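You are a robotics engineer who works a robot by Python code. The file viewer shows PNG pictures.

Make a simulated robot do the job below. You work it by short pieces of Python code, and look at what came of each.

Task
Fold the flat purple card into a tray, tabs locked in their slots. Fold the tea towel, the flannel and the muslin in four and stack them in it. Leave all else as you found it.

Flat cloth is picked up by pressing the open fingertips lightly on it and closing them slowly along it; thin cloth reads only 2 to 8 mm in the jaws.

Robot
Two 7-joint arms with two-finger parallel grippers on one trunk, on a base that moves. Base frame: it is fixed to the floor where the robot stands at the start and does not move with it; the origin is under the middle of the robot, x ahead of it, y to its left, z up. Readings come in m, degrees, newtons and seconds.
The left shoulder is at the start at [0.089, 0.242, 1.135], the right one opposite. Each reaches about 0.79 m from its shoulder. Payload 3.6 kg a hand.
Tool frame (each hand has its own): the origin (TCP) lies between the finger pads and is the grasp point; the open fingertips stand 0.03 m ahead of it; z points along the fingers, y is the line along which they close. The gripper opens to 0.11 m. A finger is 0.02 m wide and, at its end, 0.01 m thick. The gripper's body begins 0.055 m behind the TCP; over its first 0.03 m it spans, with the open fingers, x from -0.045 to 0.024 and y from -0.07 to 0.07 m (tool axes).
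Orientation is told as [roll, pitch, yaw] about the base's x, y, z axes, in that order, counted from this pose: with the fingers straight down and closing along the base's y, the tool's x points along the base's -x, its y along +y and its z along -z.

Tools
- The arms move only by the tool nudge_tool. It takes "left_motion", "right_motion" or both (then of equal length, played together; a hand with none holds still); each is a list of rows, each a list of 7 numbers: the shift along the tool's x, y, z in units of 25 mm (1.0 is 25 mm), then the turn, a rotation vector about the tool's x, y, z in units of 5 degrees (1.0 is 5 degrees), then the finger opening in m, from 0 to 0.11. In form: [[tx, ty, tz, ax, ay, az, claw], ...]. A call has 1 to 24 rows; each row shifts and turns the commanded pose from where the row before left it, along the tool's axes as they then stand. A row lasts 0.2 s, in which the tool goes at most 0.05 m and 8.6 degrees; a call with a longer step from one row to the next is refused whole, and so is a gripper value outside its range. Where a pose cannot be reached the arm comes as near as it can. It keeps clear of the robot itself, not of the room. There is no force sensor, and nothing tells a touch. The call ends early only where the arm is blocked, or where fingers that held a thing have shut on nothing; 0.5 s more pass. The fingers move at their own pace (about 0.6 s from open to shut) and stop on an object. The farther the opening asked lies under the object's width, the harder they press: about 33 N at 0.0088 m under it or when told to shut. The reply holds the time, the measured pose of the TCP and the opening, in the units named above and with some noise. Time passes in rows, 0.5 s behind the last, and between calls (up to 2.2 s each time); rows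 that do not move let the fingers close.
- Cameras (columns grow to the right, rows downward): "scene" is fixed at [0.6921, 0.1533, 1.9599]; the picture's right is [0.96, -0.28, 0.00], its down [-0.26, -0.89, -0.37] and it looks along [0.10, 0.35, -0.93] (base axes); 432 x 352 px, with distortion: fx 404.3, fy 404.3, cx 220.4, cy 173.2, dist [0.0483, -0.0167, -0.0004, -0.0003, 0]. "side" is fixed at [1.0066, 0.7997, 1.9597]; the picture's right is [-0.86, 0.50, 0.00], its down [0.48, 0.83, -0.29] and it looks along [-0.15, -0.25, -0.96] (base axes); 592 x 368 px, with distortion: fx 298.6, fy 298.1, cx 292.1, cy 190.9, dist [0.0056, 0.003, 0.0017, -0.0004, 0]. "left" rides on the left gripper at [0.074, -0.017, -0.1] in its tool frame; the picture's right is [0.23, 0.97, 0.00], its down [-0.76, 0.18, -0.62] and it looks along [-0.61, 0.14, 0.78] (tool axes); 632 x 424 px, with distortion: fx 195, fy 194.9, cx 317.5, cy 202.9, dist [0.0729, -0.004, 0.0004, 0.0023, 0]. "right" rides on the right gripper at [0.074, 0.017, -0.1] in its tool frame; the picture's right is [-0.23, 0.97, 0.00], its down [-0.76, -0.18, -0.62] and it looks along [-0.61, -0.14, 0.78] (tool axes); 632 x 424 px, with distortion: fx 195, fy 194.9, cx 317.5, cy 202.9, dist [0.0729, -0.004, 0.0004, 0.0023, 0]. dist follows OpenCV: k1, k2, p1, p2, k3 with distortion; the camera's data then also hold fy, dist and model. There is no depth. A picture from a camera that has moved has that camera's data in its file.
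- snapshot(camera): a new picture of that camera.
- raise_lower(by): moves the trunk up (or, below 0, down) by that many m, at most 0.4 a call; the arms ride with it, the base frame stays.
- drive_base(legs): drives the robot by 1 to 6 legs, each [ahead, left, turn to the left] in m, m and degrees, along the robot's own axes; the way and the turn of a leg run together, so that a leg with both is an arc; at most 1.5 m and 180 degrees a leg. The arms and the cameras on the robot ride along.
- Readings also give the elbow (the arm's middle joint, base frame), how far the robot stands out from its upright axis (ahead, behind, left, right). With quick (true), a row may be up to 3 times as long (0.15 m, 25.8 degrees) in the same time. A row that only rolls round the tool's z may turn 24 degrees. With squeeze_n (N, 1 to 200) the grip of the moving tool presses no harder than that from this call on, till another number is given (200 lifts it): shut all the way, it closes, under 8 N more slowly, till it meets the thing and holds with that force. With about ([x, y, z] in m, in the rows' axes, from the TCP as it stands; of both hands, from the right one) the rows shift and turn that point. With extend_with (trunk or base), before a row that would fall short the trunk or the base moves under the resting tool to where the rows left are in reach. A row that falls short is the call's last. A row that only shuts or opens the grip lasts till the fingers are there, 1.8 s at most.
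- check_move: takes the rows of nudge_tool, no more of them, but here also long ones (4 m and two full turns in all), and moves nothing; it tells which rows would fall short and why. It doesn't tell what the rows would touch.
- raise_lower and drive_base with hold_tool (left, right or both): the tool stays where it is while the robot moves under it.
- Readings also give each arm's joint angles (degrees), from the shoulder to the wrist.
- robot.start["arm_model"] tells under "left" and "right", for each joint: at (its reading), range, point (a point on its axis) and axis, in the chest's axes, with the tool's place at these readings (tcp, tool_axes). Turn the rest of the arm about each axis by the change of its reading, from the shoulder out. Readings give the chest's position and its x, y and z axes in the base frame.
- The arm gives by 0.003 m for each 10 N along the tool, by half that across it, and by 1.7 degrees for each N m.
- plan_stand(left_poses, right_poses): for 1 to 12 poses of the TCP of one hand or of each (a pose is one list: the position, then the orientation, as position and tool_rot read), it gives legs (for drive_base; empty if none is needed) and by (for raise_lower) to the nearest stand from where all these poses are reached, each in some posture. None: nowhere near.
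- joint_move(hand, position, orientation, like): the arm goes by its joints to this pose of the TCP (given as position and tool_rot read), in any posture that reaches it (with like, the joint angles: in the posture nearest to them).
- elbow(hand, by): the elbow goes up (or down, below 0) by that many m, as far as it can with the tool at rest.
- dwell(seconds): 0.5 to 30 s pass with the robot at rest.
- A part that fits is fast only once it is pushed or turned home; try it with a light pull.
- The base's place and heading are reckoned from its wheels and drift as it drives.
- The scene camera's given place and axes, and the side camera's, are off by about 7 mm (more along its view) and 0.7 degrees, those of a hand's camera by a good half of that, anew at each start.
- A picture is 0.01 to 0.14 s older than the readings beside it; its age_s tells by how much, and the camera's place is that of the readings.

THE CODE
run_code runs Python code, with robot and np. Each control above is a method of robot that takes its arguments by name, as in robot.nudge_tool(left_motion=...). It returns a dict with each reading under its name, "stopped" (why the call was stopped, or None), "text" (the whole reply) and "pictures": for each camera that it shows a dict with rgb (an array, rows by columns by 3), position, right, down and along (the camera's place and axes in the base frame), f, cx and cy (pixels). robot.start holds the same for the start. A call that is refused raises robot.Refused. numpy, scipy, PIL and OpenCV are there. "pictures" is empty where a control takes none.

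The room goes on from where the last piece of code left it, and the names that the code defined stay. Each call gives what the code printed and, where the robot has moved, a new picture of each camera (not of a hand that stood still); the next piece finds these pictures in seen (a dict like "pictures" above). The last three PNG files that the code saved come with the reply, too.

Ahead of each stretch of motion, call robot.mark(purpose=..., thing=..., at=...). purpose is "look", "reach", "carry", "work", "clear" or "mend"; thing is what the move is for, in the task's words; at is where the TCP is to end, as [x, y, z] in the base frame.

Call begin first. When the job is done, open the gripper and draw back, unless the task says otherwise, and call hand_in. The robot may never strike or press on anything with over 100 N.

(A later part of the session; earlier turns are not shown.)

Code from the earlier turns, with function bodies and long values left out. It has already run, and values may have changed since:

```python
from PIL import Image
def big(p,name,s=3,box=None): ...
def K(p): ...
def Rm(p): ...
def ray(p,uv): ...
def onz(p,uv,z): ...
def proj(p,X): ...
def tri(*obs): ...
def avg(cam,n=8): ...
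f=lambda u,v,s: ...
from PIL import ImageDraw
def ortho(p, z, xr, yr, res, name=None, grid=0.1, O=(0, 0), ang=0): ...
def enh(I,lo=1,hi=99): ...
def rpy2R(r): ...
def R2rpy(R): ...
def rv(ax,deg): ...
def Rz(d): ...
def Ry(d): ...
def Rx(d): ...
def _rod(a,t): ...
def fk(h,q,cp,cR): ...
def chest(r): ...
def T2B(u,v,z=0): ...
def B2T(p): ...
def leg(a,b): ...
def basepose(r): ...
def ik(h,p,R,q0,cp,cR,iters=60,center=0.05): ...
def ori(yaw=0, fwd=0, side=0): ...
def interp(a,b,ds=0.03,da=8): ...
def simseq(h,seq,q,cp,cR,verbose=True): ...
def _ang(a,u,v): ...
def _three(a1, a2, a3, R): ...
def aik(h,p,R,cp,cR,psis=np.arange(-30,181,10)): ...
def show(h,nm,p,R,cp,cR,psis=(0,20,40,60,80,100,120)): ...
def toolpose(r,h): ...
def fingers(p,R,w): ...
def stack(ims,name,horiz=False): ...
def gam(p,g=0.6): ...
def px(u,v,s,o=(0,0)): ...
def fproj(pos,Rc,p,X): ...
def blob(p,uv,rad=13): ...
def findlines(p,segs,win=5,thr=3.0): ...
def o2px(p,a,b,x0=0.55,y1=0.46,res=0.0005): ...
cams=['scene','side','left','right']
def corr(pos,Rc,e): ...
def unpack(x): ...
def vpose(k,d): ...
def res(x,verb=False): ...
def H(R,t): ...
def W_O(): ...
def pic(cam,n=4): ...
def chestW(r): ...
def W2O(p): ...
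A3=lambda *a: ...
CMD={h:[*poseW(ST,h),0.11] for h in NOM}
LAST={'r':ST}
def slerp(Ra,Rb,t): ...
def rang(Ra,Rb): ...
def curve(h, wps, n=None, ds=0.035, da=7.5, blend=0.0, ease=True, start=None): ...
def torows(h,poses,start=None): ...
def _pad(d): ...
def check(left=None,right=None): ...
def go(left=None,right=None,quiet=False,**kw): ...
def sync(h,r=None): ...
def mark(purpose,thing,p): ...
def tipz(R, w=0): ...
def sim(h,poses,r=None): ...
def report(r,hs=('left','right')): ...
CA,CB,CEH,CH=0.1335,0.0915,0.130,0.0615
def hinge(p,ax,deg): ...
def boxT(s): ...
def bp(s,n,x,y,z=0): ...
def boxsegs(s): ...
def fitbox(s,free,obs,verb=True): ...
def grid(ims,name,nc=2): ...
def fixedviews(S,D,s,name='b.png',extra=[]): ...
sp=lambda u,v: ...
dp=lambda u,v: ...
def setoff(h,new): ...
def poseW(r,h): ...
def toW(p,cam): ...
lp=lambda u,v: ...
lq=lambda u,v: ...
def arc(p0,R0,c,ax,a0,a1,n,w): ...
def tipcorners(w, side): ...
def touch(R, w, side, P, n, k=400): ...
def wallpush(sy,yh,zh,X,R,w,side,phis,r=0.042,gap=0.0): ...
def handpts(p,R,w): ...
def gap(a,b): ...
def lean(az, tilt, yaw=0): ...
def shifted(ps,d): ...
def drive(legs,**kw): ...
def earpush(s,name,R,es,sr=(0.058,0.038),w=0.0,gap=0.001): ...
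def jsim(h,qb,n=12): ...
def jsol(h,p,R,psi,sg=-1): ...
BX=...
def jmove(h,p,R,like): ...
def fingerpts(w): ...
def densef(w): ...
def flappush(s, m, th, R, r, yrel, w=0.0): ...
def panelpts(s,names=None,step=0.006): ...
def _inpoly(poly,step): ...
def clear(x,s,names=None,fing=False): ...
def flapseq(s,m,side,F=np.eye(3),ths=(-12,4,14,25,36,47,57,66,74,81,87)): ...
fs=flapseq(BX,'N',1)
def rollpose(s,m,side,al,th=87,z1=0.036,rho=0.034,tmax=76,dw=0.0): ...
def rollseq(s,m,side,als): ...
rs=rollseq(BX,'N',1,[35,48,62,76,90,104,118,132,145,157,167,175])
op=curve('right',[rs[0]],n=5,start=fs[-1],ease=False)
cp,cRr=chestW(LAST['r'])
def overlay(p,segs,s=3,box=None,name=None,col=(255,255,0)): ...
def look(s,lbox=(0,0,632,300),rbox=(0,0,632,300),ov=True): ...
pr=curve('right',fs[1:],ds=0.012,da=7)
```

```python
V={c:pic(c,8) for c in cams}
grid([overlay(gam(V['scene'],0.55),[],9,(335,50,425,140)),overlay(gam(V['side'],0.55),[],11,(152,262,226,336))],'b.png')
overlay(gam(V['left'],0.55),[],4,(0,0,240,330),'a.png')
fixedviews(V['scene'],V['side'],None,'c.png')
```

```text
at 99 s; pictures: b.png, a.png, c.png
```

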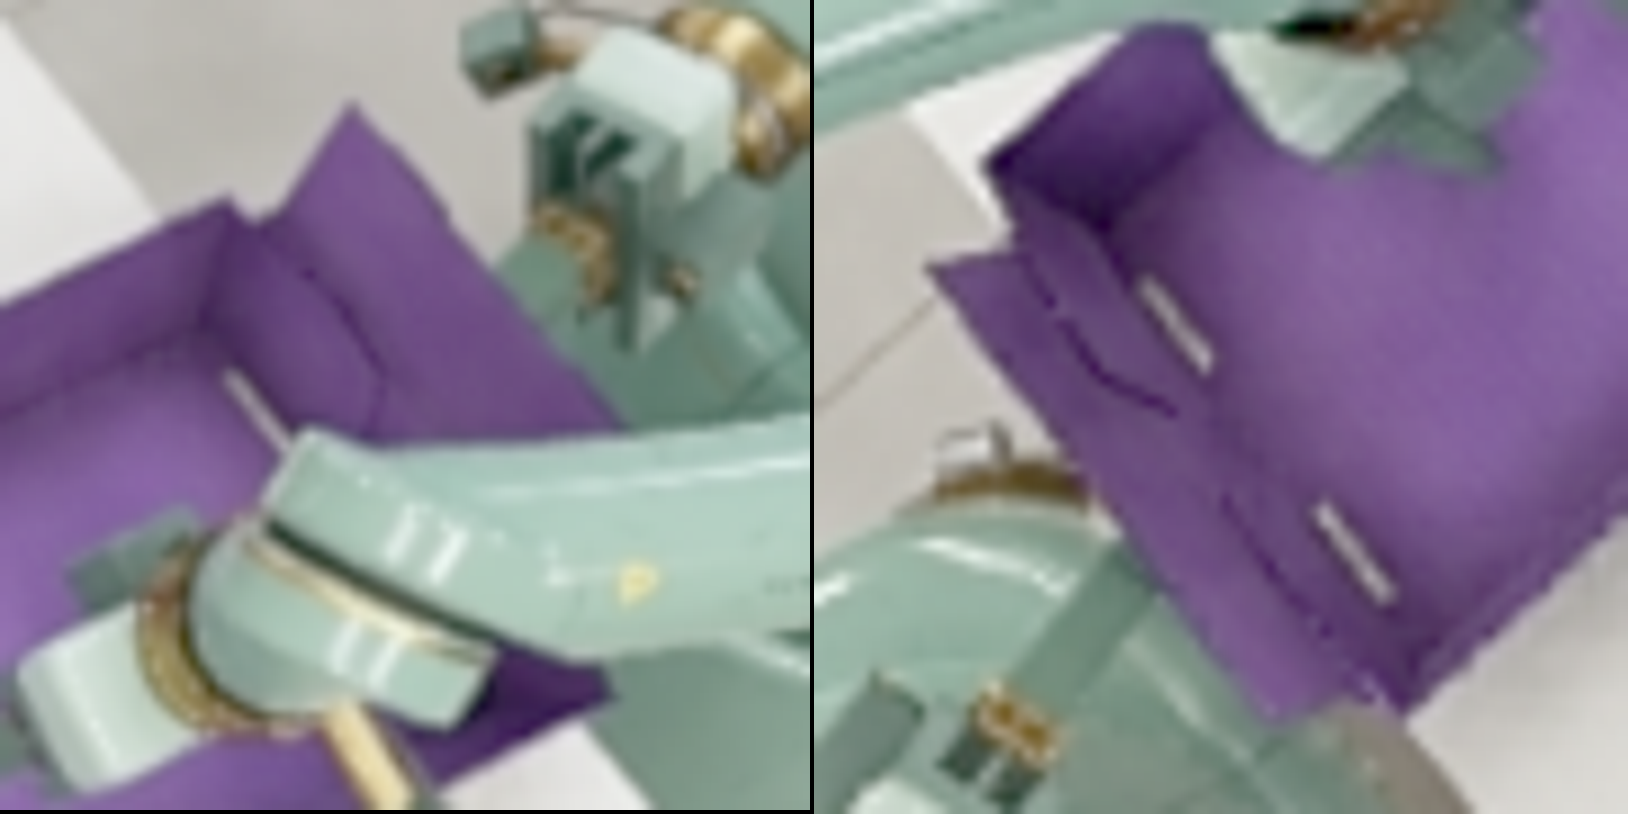

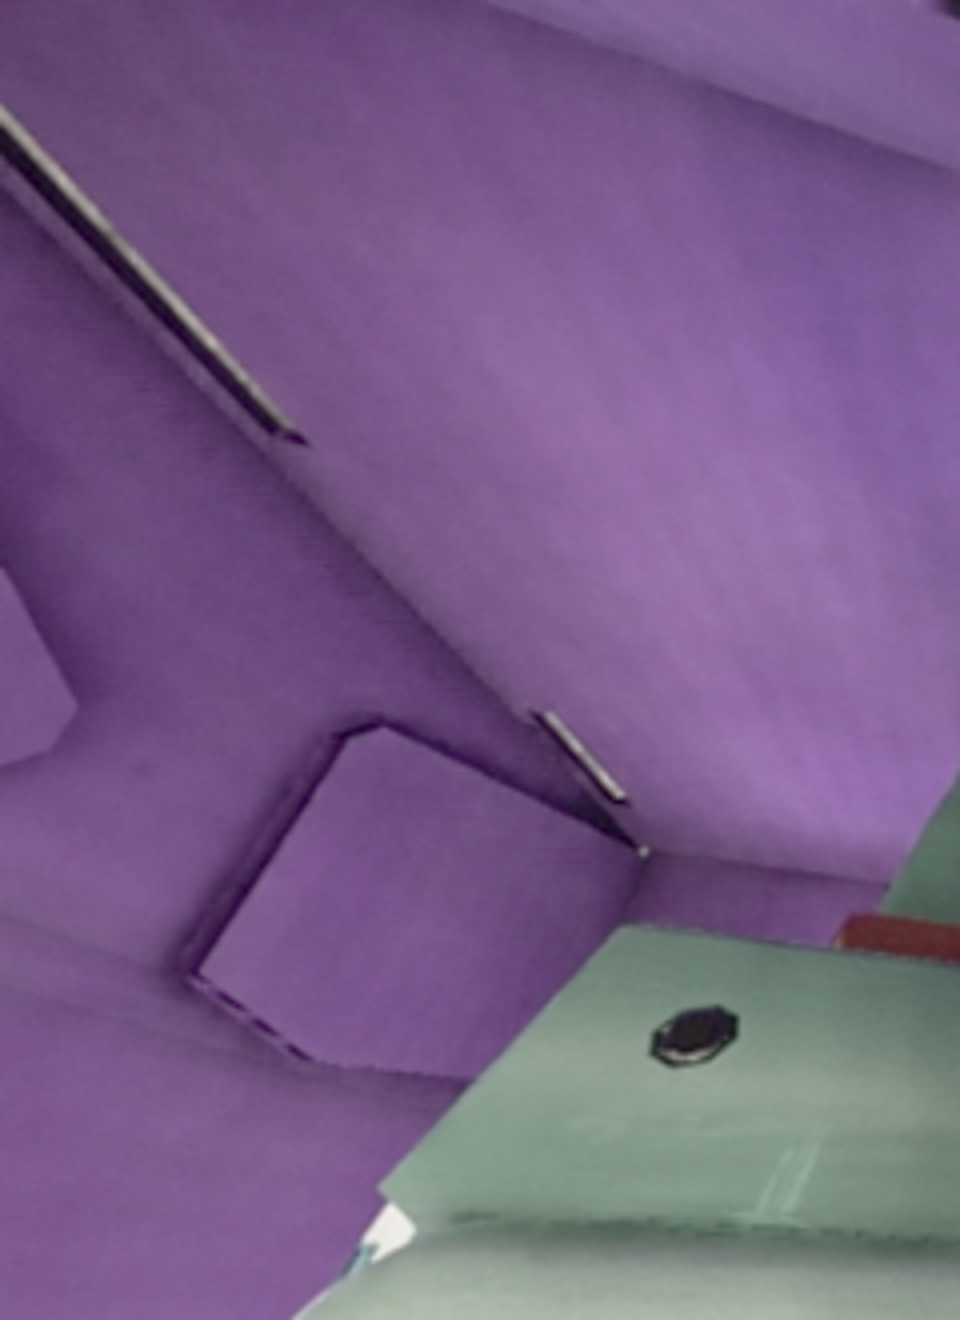

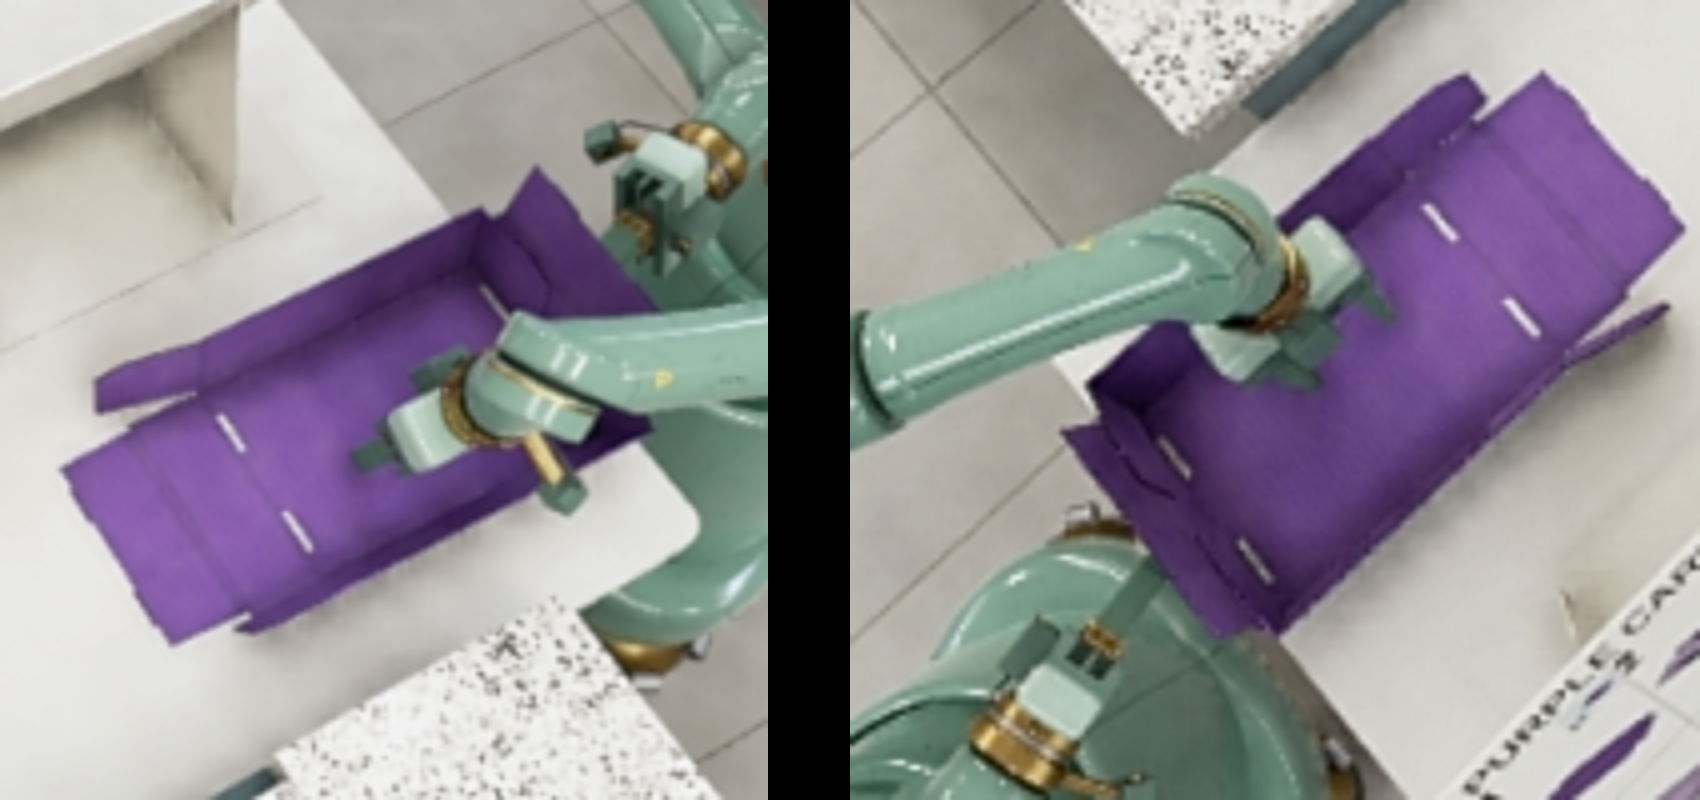

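```python
S,D=V['scene'],V['side'];s9=lambda u,v:px(u,v,9,(335,50));d11=lambda u,v:px(u-814,v,11,(152,262))
BX=fitbox(BX,['x','y','yaw'],[(S,('base',.1265,-.0485),sp(231,433)),(S,('base',.1265,.0485),sp(298,531)),(D,('base',.1265,.0485),dp(1441,222)),(D,('base',.1265,-.0485),dp(1522,317)),(D,('base',-.1265,.0485),d11(1179,326)),(D,('base',-.1265,-.0485),d11(1353,553))])
BX=fitbox(BX,['wL','wR','oN'],[(D,('wL',-.13,.153),d11(981,164)),(S,('wL',-.13,.153),s9(613,694)),(S,('wR',-.13,-.153),s9(228,196)),(D,('wR',-.13,-.153),d11(1408,716)),(S,('iN',-.2635,-.086),s9(352,102)),(D,('iN',-.2635,.086),d11(925,266)),(D,('iN',-.2635,-.086),d11(1275,728))])
print(bp(BX,'eLN',-.193,.1475),bp(BX,'eLN',-.2165,.135),bp(BX,'eRN',-.193,-.1475))
grid([overlay(gam(V['scene'],0.55),boxsegs(BX),9,(335,50,425,140)),overlay(gam(V['side'],0.55),boxsegs(BX),11,(152,262,226,336))],'b.png')
overlay(gam(V['right'],0.55),boxsegs(BX),3,(50,0,450,260),'a.png')
```

```text
{'x': 0.1476, 'y': 0.024, 'yaw': -1.3164} res [-0.  -0.1 -0.2 -0.1 -0.2 -0.1  0.  -0.2 -0.2 -0.1  0.1  0.1]
{'wL': 63.6928, 'wR': 77.92, 'oN': 88.4166} res [-0.3  0.5  0.2  0.1  0.3 -0.1 -0.7  0.8 -0.3 -0.2 -0.2 -0.  -0.2 -0.1]
[0.0168 0.0869 0.0791] [0.0154 0.0604 0.0783] [ 0.0145 -0.0146  0.0689]
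at 99 s; pictures: b.png, a.png
```

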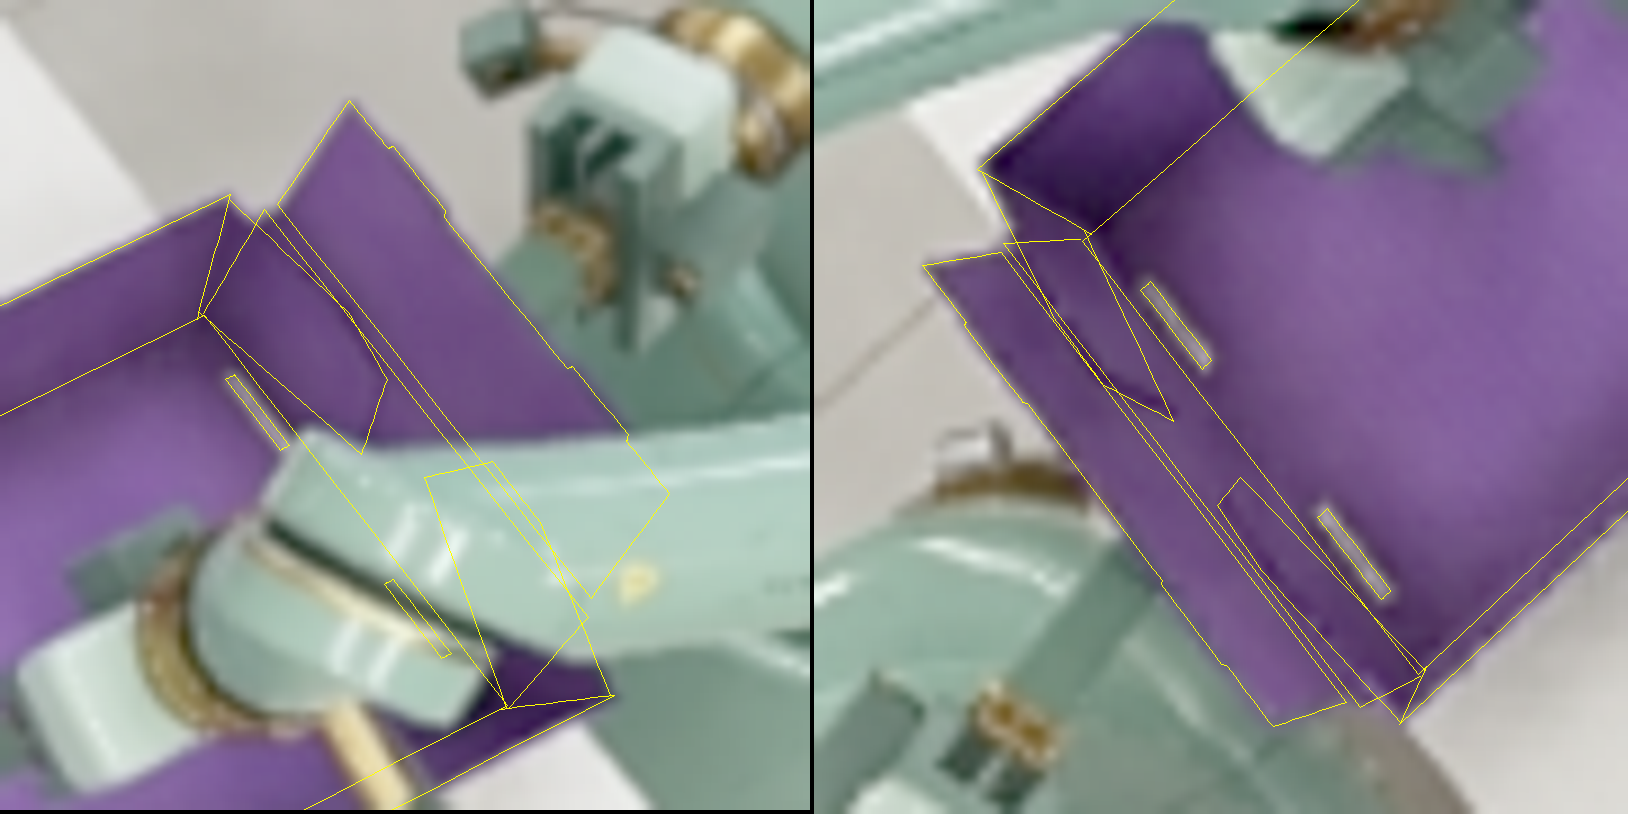

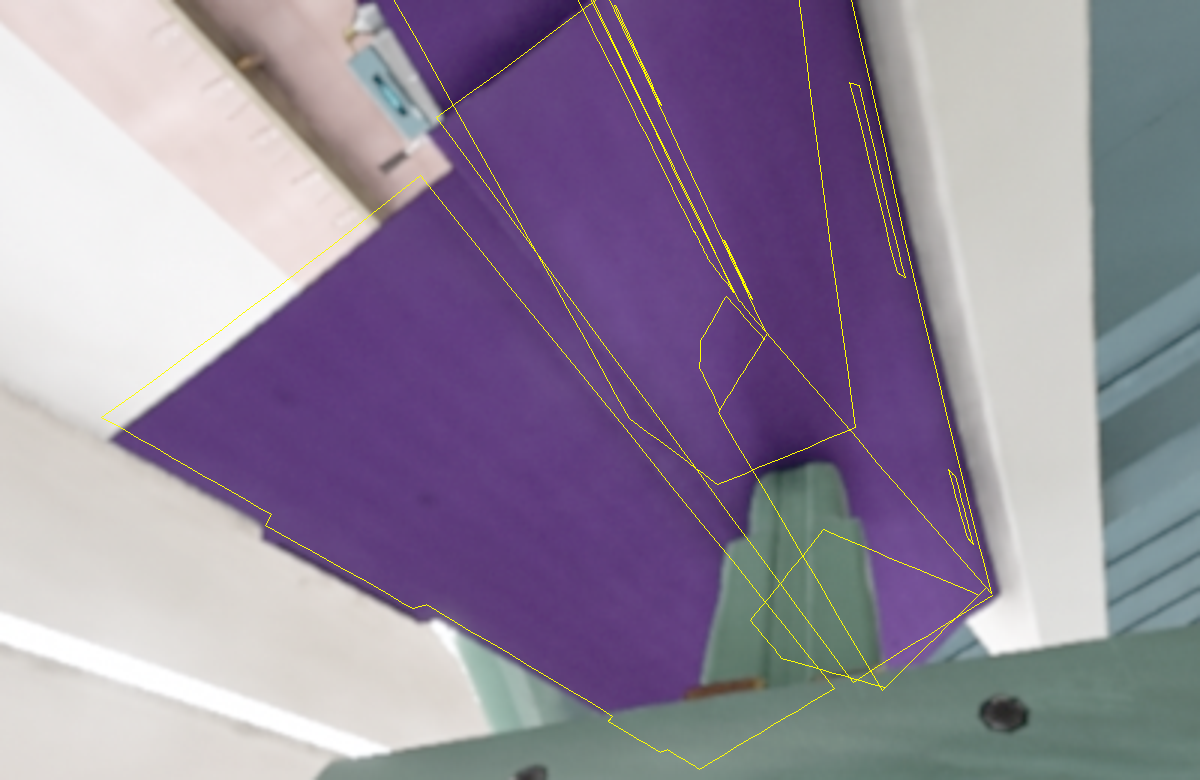

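```python
rs=rollseq(BX,'N',1,[35,48,62,76,90,104,118,132,145,157,167,175])
op=curve('right',[rs[0]],n=6,ease=False)
for x in op:
    C=(densef(x[2])@x[1].T+x[0]);lo=C[:len(C)//2];hi=C[len(C)//2:];print(lo[lo[:,0].argmax()].round(3),hi[hi[:,0].argmax()].round(3))
pr=op+curve('right',rs[1:5],start=rs[0],n=7,ease=False)
check(None,pr)
```

```text
35 [-0.009  0.028  0.076] tilt 74 w 0.064 gap 0.077
48 [-0.004  0.028  0.078] tilt 67 w 0.063 gap 0.069
62 [0.001 0.027 0.078] tilt 59 w 0.060 gap 0.061
76 [0.006 0.027 0.078] tilt 50 w 0.056 gap 0.055
90 [0.01  0.027 0.077] tilt 42 w 0.052 gap 0.052
104 [0.014 0.027 0.075] tilt 33 w 0.047 gap 0.054
118 [0.018 0.027 0.073] tilt 24 w 0.041 gap 0.058
132 [0.02  0.027 0.069] tilt 17 w 0.036 gap 0.048
145 [0.021 0.027 0.065] tilt 11 w 0.030 gap 0.043
157 [0.021 0.027 0.061] tilt 7 w 0.023 gap 0.036
167 [0.019 0.027 0.059] tilt 4 w 0.017 gap 0.034
175 [0.017 0.027 0.057] tilt 5 w 0.013 gap 0.037
[0.013 0.011 0.061] [0.007 0.014 0.042]
[0.017 0.012 0.07 ] [0.008 0.015 0.041]
[0.021 0.012 0.079] [0.008 0.016 0.04 ]
[0.024 0.014 0.088] [0.009 0.017 0.039]
[0.028 0.015 0.098] [0.01  0.018 0.038]
[0.032 0.036 0.107] [0.011 0.037 0.037]
check 13 every row is in reach
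at 99 s; pictures: scene, side
```

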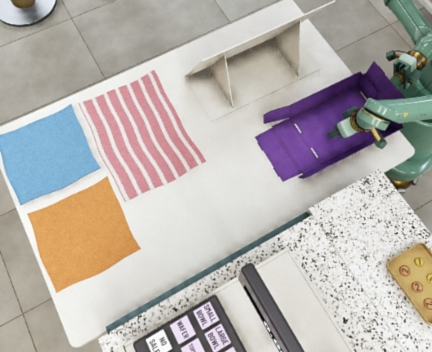

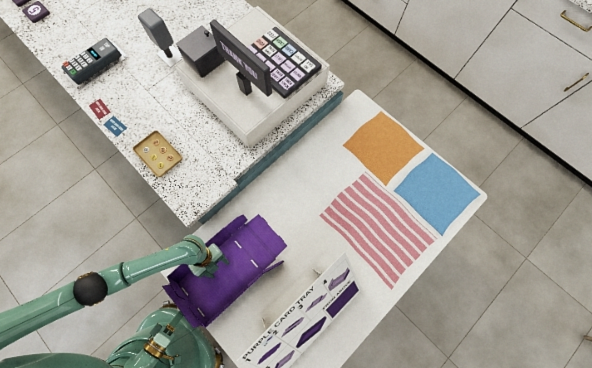

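```python
for x,dx in zip(op,[0.004,0.005,0.004,0.0025,0.001,0]):x[0]=x[0]-[dx,0,0]
mark('work','purple card',rs[4][0])
r=go(right=pr,squeeze_n=30)
BX.update(oN=87,sN=45,iN=45,wL=80,wR=83,eLN=95,eRN=92)
def look2(s=None,n=6,lb=(0,0,260,330),rb=(120,0,500,270)):
    V={c:pic(c,n) for c in cams};sg=boxsegs(s) if s else []
    fixedviews(V['scene'],V['side'],s)
    stack([overlay(gam(V['left'],0.55),sg,3,lb),overlay(gam(V['right'],0.55),sg,3,rb)],'a.png',True)
    return V
V=look2()
```

```text
r p [0.0101 0.028  0.08  ] err mm [-0.2  0.8  3.4] rot [ 0.1 -0.6 -0.1] w 0.0522 q [  20    2  -58  106   11 -110    3]
at 101 s; pictures: scene, right, side, b.png, a.png
```

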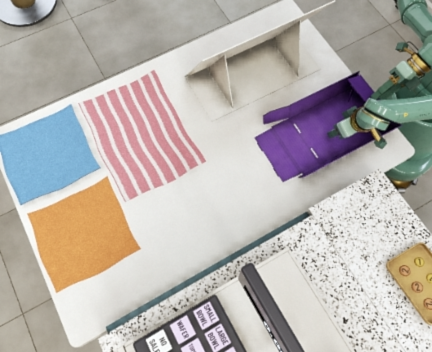

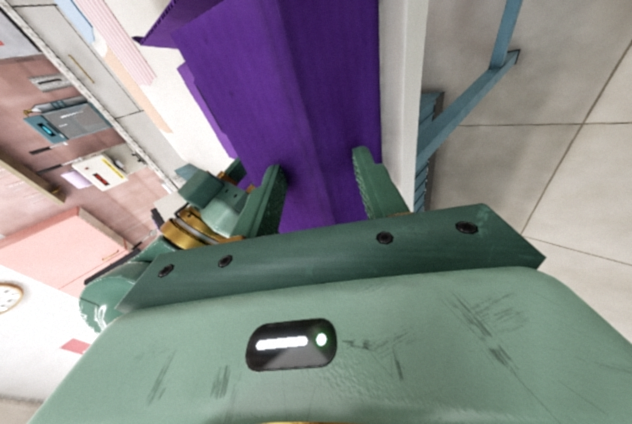

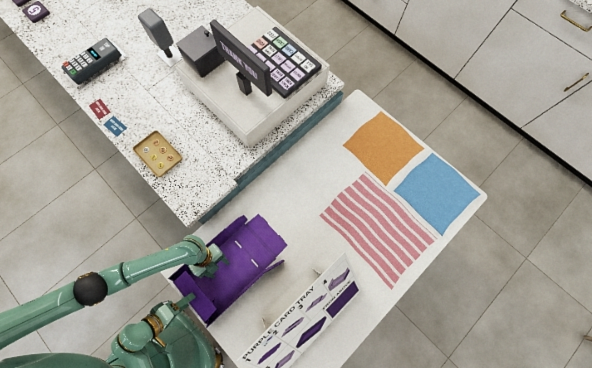

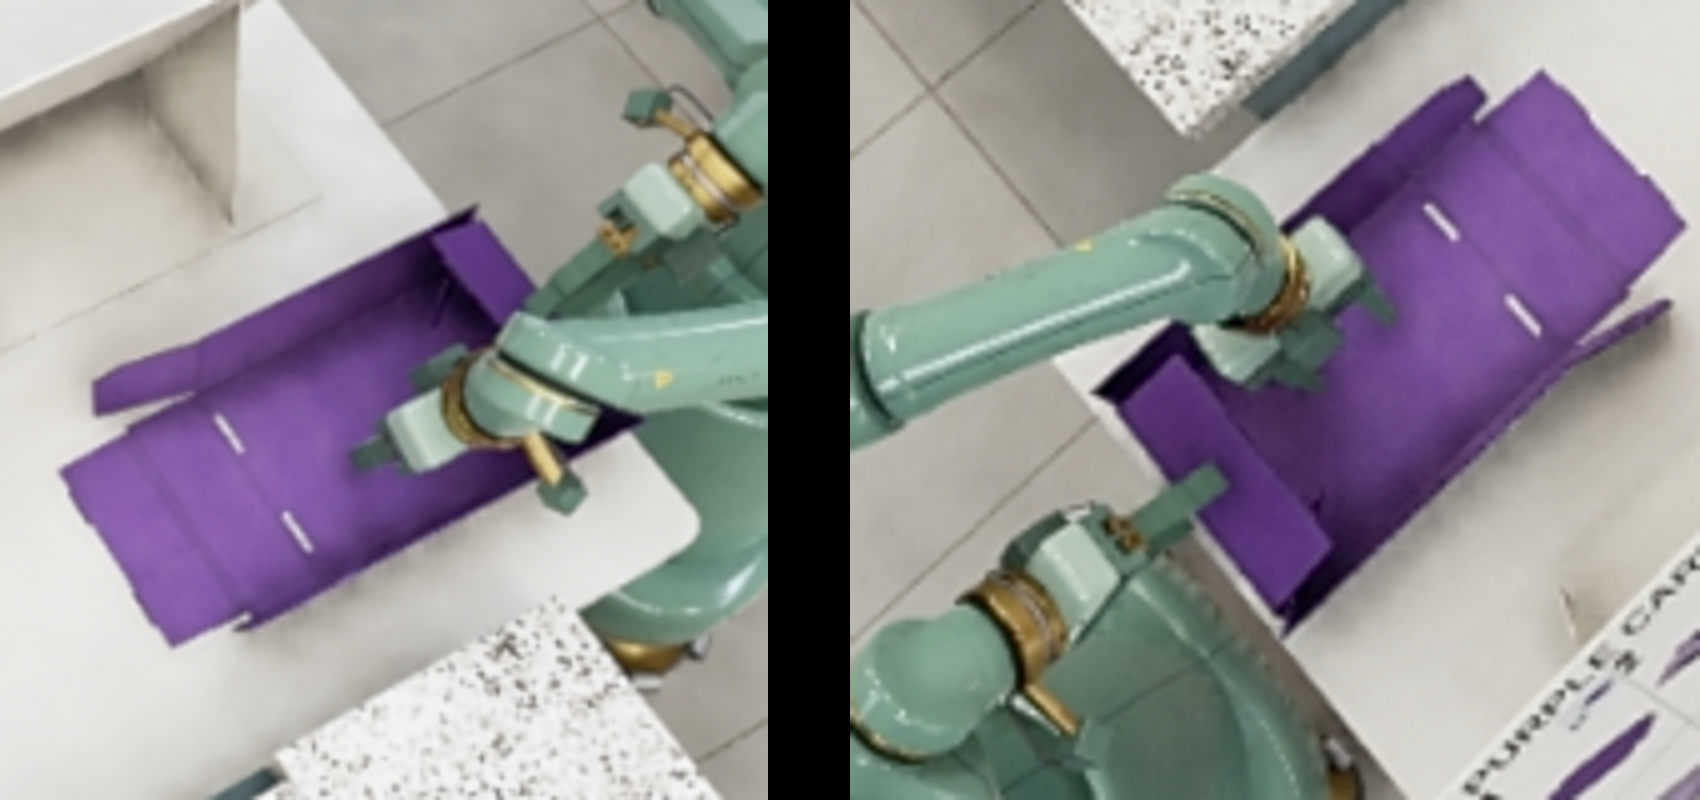

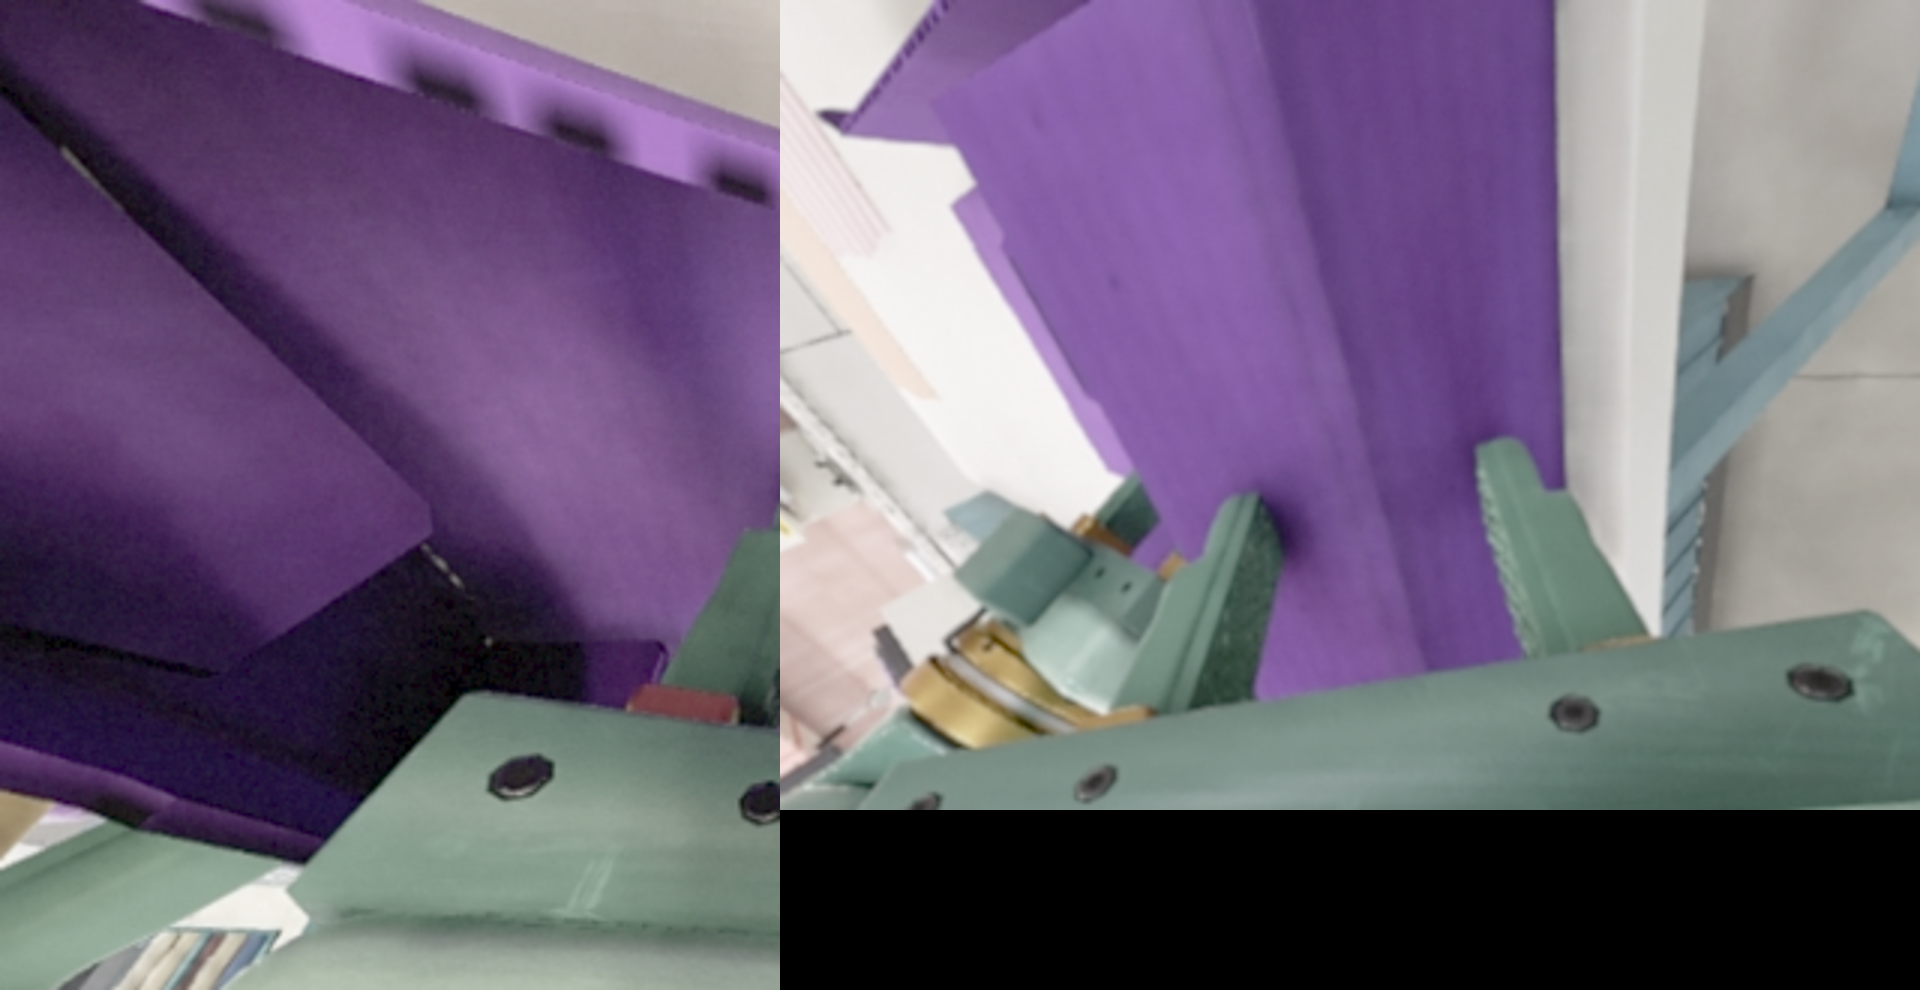

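```python
S,D,Lp,Rp=V['scene'],V['side'],V['left'],V['right']
r3=lambda u,v:px(u-780,v,3,(120,0));l3=lambda u,v:px(u,v,3)
BX=fitbox(BX,['x','y','yaw'],[(S,('base',.1265,-.0485),sp(230,433)),(S,('base',.1265,.0485),sp(297,531)),(D,('base',.1265,.0485),dp(1441,222)),(D,('base',.1265,-.0485),dp(1523,315))])
s=fitbox(BX,['oN','sN','iN'],[(S,('iN',-.2635,-.086),sp(432,239)),(S,('iN',-.203,-.089),sp(480,220)),(D,('iN',-.2635,.086),dp(1176,353)),(D,('iN',-.2635,-.086),dp(1332,547)),(D,('iN',-.203,.089),dp(1120,407)),(D,('iN',-.203,-.089),dp(1281,606)),(Rp,('iN',-.2635,-.086),r3(932,98))])
s=fitbox(s,['wL','wR'],[(D,('wL',-.13,.153),dp(1092,393)),(S,('wL',-.13,.153),sp(646,420)),(S,('wR',-.13,-.153),sp(477,205)),(D,('wR',-.13,-.153),dp(1285,637))])
s=fitbox(dict(s,eRN=140,eLN=120),['eRN','eLN'],[(S,('eRN',-.2165,-.097),sp(432,326)),(Lp,('eRN',-.2165,-.097),l3(668,648)),(Lp,('eLN',-.2165,.099),l3(430,520))])
r=LAST['r'];fg=fingers(*poseW(r,'right'),0.052)
grid([overlay(gam(S,0.55),boxsegs(s)+fg,9,(335,50,425,140)),overlay(gam(D,0.55),boxsegs(s)+fg,11,(152,262,226,336))],'b.png')
stack([overlay(gam(Lp,0.45),boxsegs(s),3,(0,0,260,330)),overlay(gam(Rp,0.55),boxsegs(s),3,(120,0,500,270))],'a.png',True)
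B3=s
```

```text
{'x': 0.1483, 'y': 0.0233, 'yaw': -1.002} res [-0.  -0.  -0.  -0.1 -0.1 -0.2  0.   0.1]
{'oN': 98.7543, 'sN': 59.117, 'iN': 0.139} res [-0.1 -0.3 -0.   0.8  0.  -0.1 -0.  -0.1 -0.   0.1 -0.7  0.5  0.   0.4]
{'wL': 70.0066, 'wR': 76.1497} res [-0.6  0.4  0.5 -0.2  0.3 -0.2 -0.9  0.9]
{'eRN': 148.3797, 'eLN': 125.2723} res [ -1.4   0.2   1.3  -4.5  -5.1 -13.2]
at 101 s; pictures: b.png, a.png
```

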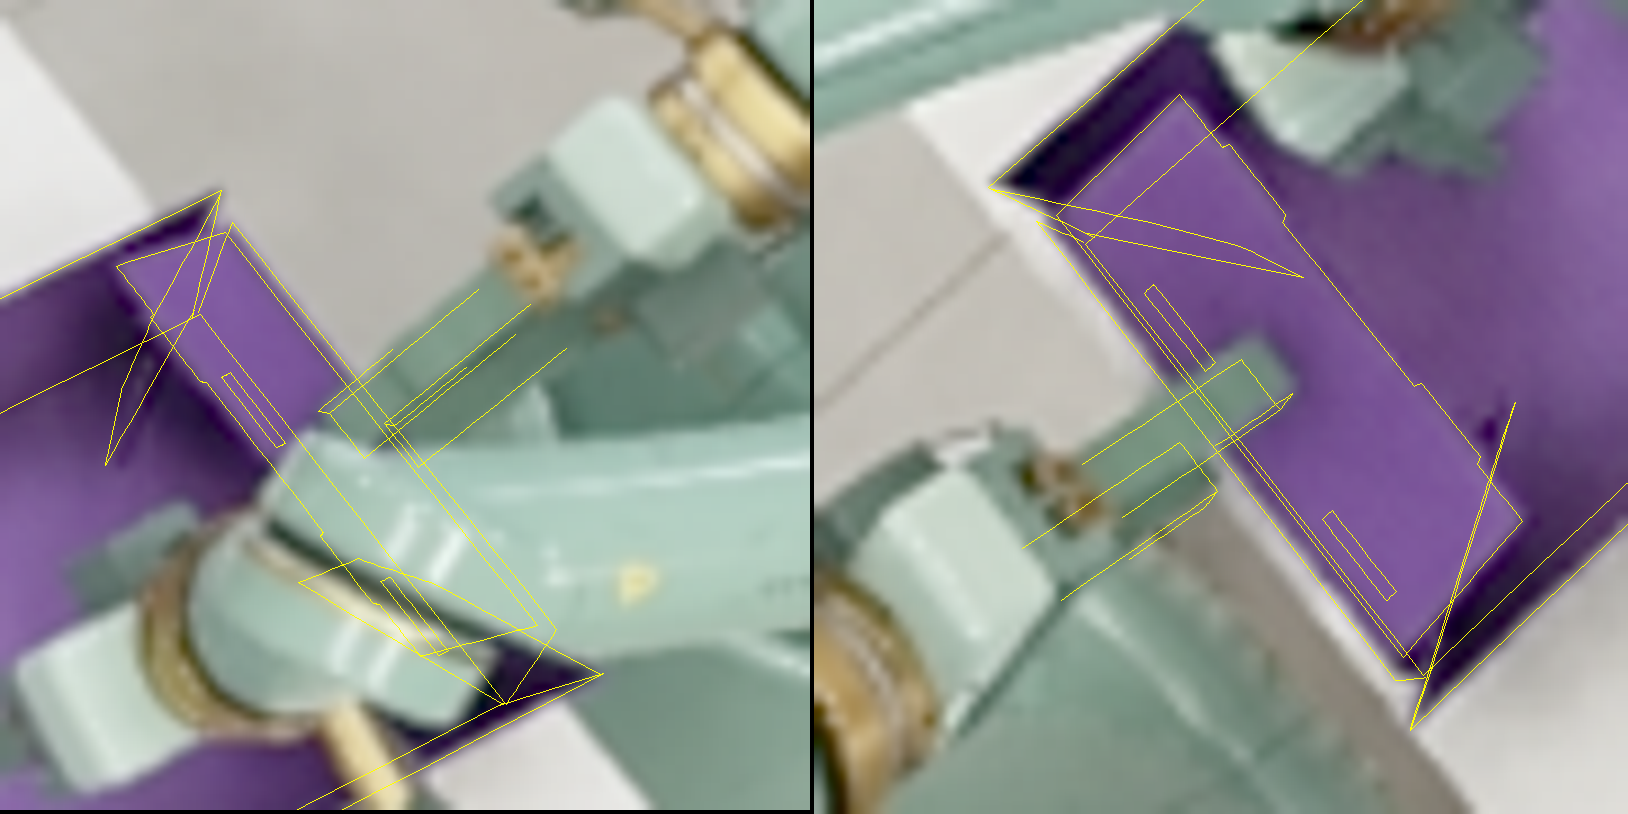

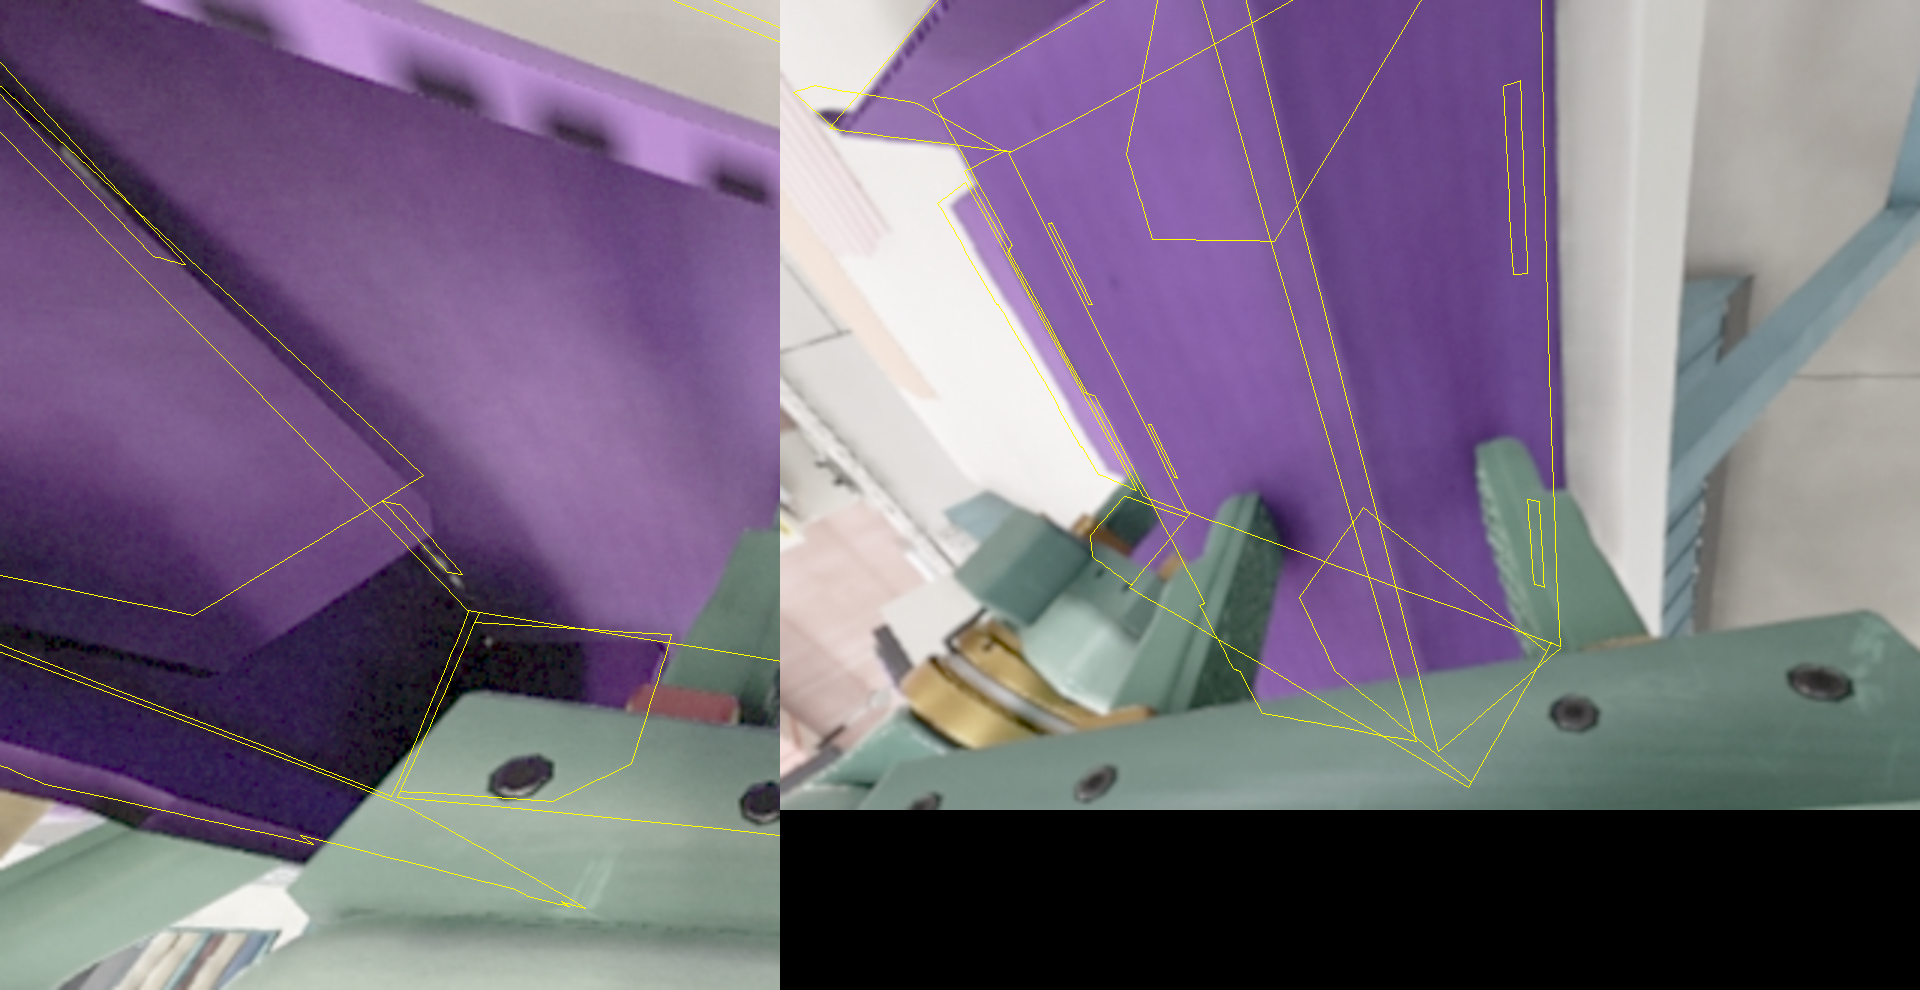

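```python
BX=dict(B3)
def P2of(s,m,th,b2,b3,rho):  # point on the outside of the inner wall, rho from the first top crease
    sx=-1 if m=='N' else 1;T=boxT(dict(s,**{'o'+m:th,'s'+m:b2,'i'+m:b3}))['i'+m];return (T@[sx*(0.196+rho),0,-0.0018,1])[:3]
def twof(s,m,side,P2,ti,w):
    sx=-1 if m=='N' else 1;f=boxT(s)['base'][:3,0]*-sx;az=np.degrees(np.arctan2(f[1],f[0]));R=lean(az,ti,az+90*side)
    up=f*np.cos(np.radians(ti))+A3(0,0,np.sin(np.radians(ti)))
    return [P2-up*w/2-R[:,2]*0.03,R,w]
print(P2of(BX,'N',99,59,0,0.028))
key=[twof(BX,'N',1,P2of(BX,'N',th,b,0,rho),ti,w) for th,b,rho,ti,w in[(92,52,0.028,48,0.052),(85,40,0.028,55,0.052),(74,28,0.03,63,0.055),(58,20,0.04,70,0.062),(42,14,0.048,74,0.068)]]
pr=curve('right',key,n=9)
print([clear(x,dict(BX,oN=48,sN=28,eLN=75,eRN=75),['iN','oN'],True) for x in pr[-1:]])
check(None,pr)
mark('mend','purple card',pr[-1][0])
r=go(right=pr)
V=look2()
```

```text
[0.0498 0.025  0.0749]
[(0.019, 'tip-1', 'iN')]
check 9 right hand would fall short: row 6, 7, 8, 9 (row 6: the arm would meet the robot's body; short by 0.006 m and 1.0 degrees; another posture of the arm reaches the last pose; with extend_with the robot looks for a place from which the rows are in reach)
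 r p [-0.0467  0.0267  0.0779] err mm [51.5 -0.9 20.7] rot [-0.1  9.   0.1] w 0.0579 q [  16    9  -76  107  -18 -105   20]
 !! None {'right hand out of reach, approached as far as the arm can': "row 6 (row 6: the arm would meet the robot's body; short by 0.006 m and 1.0 degrees)"}
at 103 s; pictures: scene, right, side, b.png, a.png
```

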